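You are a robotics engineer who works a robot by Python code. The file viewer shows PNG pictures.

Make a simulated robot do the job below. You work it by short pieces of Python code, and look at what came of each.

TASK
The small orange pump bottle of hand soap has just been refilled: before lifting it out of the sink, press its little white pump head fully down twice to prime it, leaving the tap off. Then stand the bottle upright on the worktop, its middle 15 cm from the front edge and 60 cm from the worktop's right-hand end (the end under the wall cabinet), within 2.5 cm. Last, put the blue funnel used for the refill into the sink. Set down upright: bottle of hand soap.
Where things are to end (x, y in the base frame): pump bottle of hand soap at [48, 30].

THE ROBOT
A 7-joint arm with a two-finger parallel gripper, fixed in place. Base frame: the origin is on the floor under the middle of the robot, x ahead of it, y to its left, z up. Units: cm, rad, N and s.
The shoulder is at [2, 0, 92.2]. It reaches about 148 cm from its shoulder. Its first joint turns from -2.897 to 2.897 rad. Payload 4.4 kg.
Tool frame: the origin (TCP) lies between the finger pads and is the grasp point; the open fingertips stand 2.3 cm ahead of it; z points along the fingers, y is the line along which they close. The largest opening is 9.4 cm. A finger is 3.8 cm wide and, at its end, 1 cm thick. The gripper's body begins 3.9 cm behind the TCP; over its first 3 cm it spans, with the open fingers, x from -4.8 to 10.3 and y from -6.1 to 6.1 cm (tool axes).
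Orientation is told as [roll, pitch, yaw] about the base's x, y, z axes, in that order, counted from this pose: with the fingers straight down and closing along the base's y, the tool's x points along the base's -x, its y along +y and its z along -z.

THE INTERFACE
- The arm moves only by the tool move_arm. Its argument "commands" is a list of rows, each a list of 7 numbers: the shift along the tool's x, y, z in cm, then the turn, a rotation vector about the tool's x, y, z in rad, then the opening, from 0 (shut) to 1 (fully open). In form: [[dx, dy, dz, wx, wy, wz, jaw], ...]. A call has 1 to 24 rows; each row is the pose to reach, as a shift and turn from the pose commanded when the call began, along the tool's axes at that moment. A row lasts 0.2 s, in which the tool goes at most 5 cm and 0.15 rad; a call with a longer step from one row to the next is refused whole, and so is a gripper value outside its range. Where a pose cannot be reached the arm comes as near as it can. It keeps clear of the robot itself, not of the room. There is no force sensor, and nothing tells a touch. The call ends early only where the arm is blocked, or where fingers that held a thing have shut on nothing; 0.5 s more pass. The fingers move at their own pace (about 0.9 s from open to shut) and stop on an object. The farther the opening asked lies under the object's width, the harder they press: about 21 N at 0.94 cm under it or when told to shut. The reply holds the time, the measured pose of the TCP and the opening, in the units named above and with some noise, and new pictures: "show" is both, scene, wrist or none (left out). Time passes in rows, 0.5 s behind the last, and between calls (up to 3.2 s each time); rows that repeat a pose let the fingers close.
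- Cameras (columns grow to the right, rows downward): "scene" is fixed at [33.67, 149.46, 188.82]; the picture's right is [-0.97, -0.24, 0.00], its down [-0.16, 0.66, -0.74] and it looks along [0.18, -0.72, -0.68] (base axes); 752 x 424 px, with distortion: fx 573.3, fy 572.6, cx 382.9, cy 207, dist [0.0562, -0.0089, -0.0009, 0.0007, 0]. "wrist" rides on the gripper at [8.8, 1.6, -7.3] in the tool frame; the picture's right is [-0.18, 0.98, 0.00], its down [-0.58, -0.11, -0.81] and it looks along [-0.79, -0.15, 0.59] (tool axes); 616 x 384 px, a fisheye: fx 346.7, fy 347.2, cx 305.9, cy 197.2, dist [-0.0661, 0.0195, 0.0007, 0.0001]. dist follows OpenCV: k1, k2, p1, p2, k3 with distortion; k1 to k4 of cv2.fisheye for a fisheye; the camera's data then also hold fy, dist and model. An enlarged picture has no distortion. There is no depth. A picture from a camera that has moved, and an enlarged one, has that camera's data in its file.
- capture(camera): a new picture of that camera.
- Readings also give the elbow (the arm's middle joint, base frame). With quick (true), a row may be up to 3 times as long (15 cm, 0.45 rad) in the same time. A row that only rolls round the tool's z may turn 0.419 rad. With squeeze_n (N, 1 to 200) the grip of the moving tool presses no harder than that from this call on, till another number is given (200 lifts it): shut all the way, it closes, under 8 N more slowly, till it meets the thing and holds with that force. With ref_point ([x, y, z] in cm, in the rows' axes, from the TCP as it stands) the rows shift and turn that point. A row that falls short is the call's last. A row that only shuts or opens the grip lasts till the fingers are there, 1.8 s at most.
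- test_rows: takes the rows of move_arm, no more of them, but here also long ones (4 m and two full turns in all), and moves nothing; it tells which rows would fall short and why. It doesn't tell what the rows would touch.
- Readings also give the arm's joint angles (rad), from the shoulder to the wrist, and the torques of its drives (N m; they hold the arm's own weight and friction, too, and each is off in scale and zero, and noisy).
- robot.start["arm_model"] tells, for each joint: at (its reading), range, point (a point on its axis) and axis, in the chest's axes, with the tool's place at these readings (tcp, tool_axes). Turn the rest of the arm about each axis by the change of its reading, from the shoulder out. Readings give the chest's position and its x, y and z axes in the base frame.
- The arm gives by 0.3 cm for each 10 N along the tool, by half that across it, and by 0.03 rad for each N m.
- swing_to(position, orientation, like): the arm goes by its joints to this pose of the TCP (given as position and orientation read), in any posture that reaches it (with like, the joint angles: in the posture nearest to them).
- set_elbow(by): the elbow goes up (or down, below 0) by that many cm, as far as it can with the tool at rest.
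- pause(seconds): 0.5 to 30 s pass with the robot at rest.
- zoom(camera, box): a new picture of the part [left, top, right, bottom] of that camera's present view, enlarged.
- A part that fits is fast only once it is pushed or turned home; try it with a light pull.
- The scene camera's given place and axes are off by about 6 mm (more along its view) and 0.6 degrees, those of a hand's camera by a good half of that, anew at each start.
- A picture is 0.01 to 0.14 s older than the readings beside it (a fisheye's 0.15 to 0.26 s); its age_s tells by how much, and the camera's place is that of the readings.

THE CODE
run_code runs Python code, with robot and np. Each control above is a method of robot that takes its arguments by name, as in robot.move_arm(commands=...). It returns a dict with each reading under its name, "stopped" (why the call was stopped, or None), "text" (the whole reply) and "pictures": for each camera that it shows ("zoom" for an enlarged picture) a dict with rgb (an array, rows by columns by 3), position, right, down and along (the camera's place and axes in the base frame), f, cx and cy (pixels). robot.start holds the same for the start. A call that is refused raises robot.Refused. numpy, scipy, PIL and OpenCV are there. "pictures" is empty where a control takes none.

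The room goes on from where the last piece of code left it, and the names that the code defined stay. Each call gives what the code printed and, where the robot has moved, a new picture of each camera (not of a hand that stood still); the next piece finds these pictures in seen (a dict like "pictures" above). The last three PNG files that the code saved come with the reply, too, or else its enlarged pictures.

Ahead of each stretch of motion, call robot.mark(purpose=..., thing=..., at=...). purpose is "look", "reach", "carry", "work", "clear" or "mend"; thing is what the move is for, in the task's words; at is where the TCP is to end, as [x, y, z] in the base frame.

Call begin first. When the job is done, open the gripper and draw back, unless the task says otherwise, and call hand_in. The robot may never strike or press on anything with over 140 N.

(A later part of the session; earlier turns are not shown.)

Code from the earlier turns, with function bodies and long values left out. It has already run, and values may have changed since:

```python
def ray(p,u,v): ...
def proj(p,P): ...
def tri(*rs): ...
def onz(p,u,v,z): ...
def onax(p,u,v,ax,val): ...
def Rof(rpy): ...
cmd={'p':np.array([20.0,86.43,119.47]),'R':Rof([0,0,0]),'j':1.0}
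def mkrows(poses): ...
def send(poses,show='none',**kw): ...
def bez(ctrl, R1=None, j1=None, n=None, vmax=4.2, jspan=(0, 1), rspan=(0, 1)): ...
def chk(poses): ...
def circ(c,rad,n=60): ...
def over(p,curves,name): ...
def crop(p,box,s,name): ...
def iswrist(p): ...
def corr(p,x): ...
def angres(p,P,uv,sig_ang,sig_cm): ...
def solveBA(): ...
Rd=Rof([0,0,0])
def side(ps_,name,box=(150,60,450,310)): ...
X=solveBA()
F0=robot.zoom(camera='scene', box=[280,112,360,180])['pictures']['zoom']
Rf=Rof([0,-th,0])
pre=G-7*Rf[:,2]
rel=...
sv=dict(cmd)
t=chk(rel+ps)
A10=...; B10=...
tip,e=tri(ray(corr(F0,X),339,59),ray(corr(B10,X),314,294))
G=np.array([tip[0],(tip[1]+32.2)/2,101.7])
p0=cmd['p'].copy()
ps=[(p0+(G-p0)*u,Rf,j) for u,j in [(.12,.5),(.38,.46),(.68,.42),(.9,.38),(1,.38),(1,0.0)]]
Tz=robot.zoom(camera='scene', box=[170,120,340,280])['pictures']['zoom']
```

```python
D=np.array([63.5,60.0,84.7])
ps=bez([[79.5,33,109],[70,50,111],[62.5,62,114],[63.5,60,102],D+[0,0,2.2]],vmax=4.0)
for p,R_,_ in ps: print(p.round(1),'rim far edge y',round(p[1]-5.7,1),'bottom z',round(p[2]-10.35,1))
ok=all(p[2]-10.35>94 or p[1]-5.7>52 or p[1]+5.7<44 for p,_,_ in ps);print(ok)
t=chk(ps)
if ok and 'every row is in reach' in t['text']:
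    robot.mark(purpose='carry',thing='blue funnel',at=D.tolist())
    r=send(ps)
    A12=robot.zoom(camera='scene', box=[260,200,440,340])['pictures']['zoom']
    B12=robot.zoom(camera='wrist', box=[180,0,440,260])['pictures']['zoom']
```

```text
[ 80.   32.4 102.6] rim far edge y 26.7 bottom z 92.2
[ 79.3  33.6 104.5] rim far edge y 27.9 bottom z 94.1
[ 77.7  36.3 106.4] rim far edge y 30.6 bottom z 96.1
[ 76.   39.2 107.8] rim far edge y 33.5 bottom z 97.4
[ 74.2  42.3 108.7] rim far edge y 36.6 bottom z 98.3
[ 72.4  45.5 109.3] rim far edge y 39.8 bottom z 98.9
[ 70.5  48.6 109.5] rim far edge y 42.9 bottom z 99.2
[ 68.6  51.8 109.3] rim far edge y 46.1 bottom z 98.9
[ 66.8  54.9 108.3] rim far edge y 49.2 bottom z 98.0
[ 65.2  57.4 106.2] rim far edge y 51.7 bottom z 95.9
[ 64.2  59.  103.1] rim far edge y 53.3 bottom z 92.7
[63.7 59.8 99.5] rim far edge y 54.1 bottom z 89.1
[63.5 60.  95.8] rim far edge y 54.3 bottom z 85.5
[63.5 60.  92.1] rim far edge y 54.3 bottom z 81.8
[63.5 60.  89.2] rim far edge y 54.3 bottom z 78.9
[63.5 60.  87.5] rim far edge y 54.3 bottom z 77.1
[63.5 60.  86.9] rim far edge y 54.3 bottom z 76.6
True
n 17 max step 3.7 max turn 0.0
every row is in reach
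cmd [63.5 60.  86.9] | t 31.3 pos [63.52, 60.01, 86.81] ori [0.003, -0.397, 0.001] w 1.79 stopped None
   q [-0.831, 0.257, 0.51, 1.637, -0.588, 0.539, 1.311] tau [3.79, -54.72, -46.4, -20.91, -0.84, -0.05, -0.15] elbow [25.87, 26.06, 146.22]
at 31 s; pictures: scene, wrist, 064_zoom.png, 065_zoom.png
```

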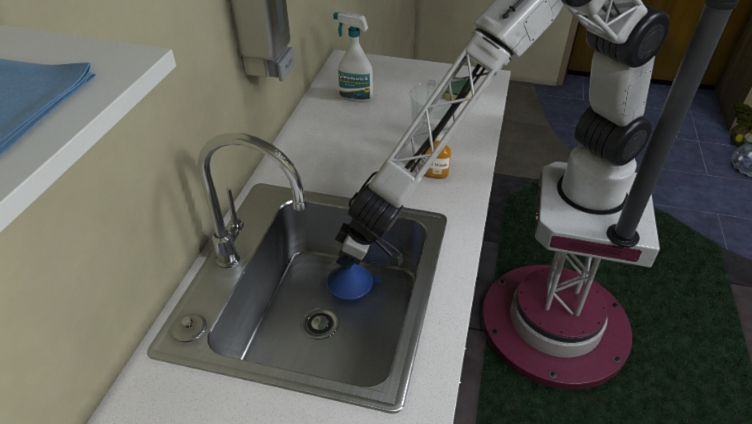

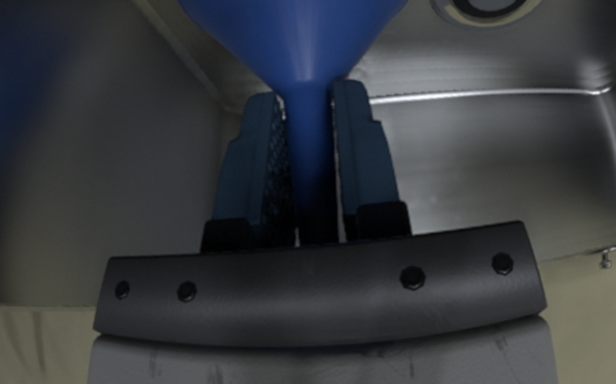

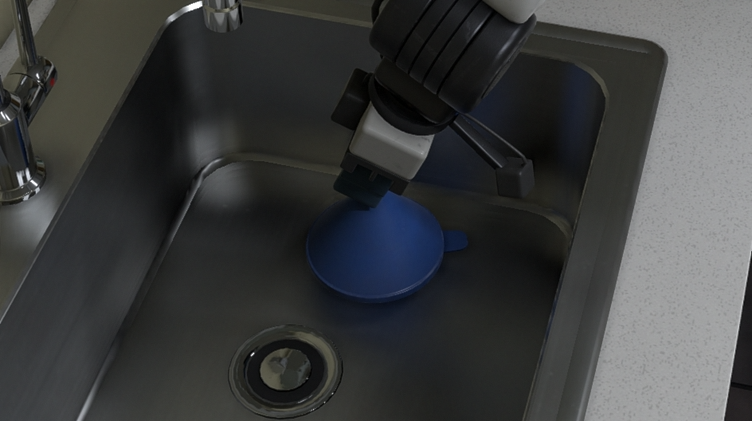

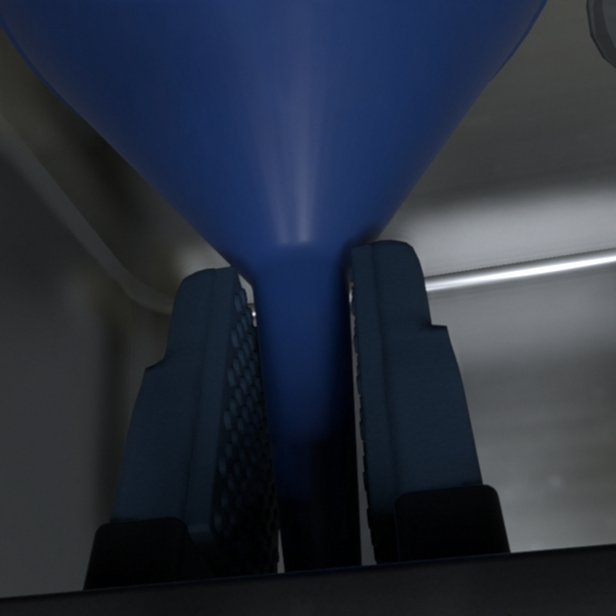

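```python
robot.mark(purpose='carry',thing='blue funnel',at=[63.5,60,84.55])
r=send([(np.array([63.5,60,zz]),Rf,0.0) for zz in (86.2,85.4,84.85,84.55)])
A13=robot.zoom(camera='scene', box=[260,200,440,340])['pictures']['zoom']
B13=robot.zoom(camera='wrist', box=[180,0,440,260])['pictures']['zoom']
```

```text
cmd [63.5  60.   84.55] | t 32.5 pos [63.48, 60.18, 84.67] ori [0.003, -0.397, 0.001] w 1.79 stopped None
   q [-0.833, 0.271, 0.529, 1.63, -0.614, 0.52, 1.342] tau [3.55, -54.64, -46.1, -19.78, -0.74, 0.01, -0.17] elbow [26.62, 26.98, 144.69]
at 32 s; pictures: scene, wrist, 068_zoom.png, 069_zoom.png
```

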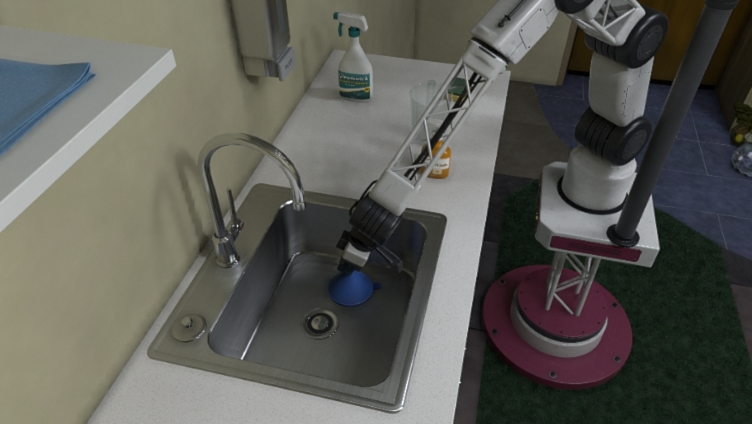

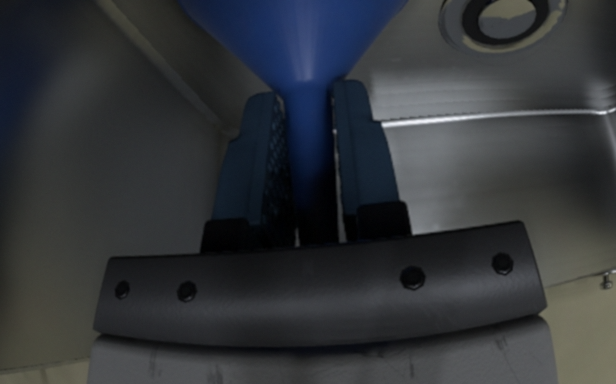

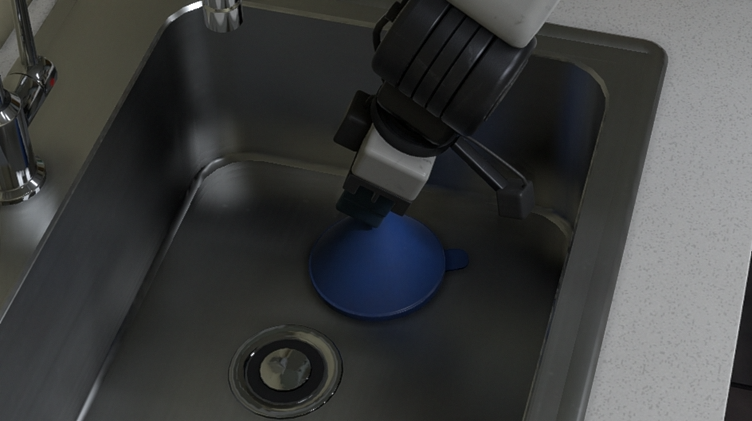

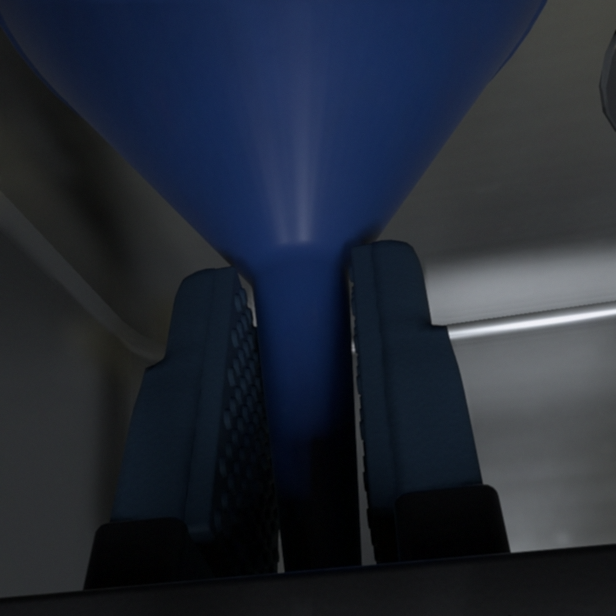

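```python
rel=[(np.array([63.5,60,84.55]),Rf,0.55)]
sv=dict(cmd);cmd.update(j=.55)
ps=bez([[62.5,60,96],[61,59.5,106],[54,59,113]],j1=1.0,vmax=4.2,jspan=(0.05,0.6))
cmd.update(sv)
t=chk(rel+ps)
if 'every row is in reach' in t['text']:
    robot.mark(purpose='clear',thing='blue funnel',at=[54,59,113])
    r=send(rel+ps)
    A14=robot.zoom(camera='scene', box=[140,110,460,420])['pictures']['zoom']
    A15=robot.zoom(camera='scene', box=[380,60,520,220])['pictures']['zoom']
    Ac=corr(A10,X)
    print('bottle collar',onz(Ac,579,219,104.7),'base near edge',onz(Ac,563,379,91.3))
```

```text
n 12 max step 3.7 max turn 0.0
every row is in reach
cmd [ 54.  59. 113.] | t 36.6 pos [54.15, 58.94, 112.89] ori [0.005, -0.401, -0.001] w 9.32 stopped None
   q [-0.916, -0.136, 0.651, 1.518, -0.405, 0.894, 1.138] tau [3.47, -40.13, -46.77, -25.58, -0.78, -0.13, -0.08] elbow [12.19, 12.96, 152.54]
bottle collar [ 48.11  30.31 104.7 ] base near edge [48.08 32.11 91.3 ]
at 37 s; pictures: scene, wrist, 073_zoom.png, 074_zoom.png
```

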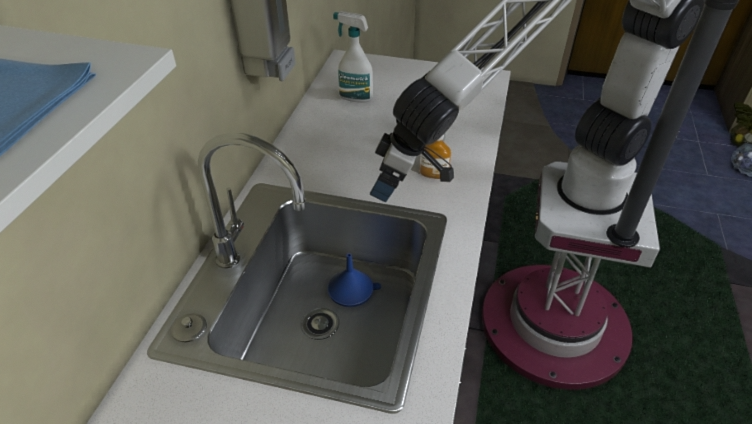

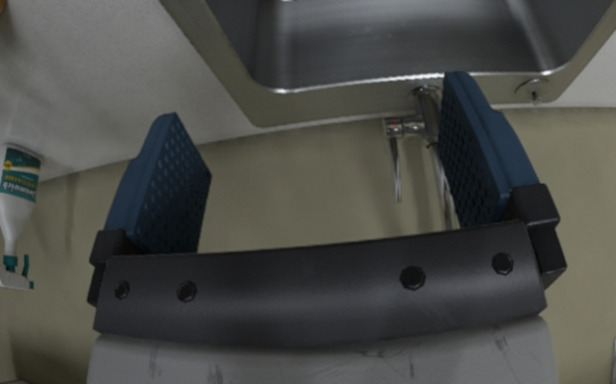

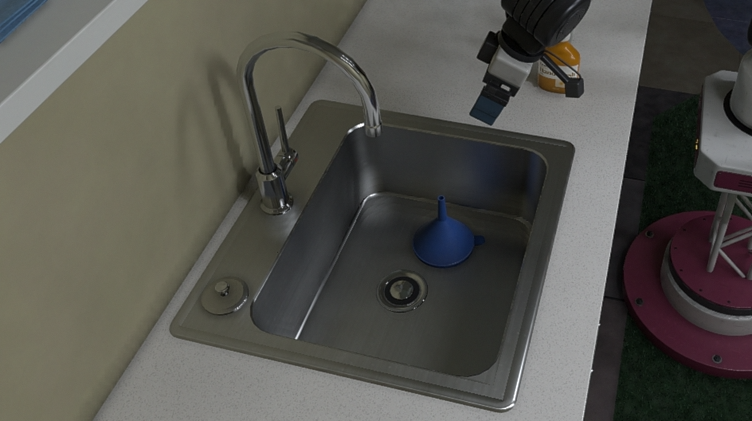

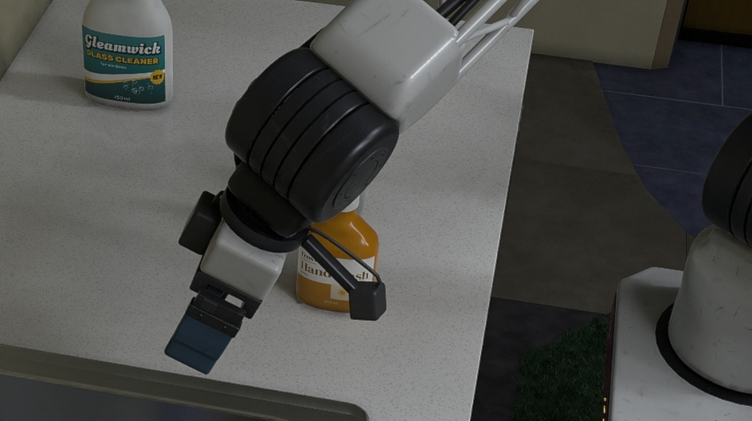

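Request:
hand_in()

```text
Handed in.
```

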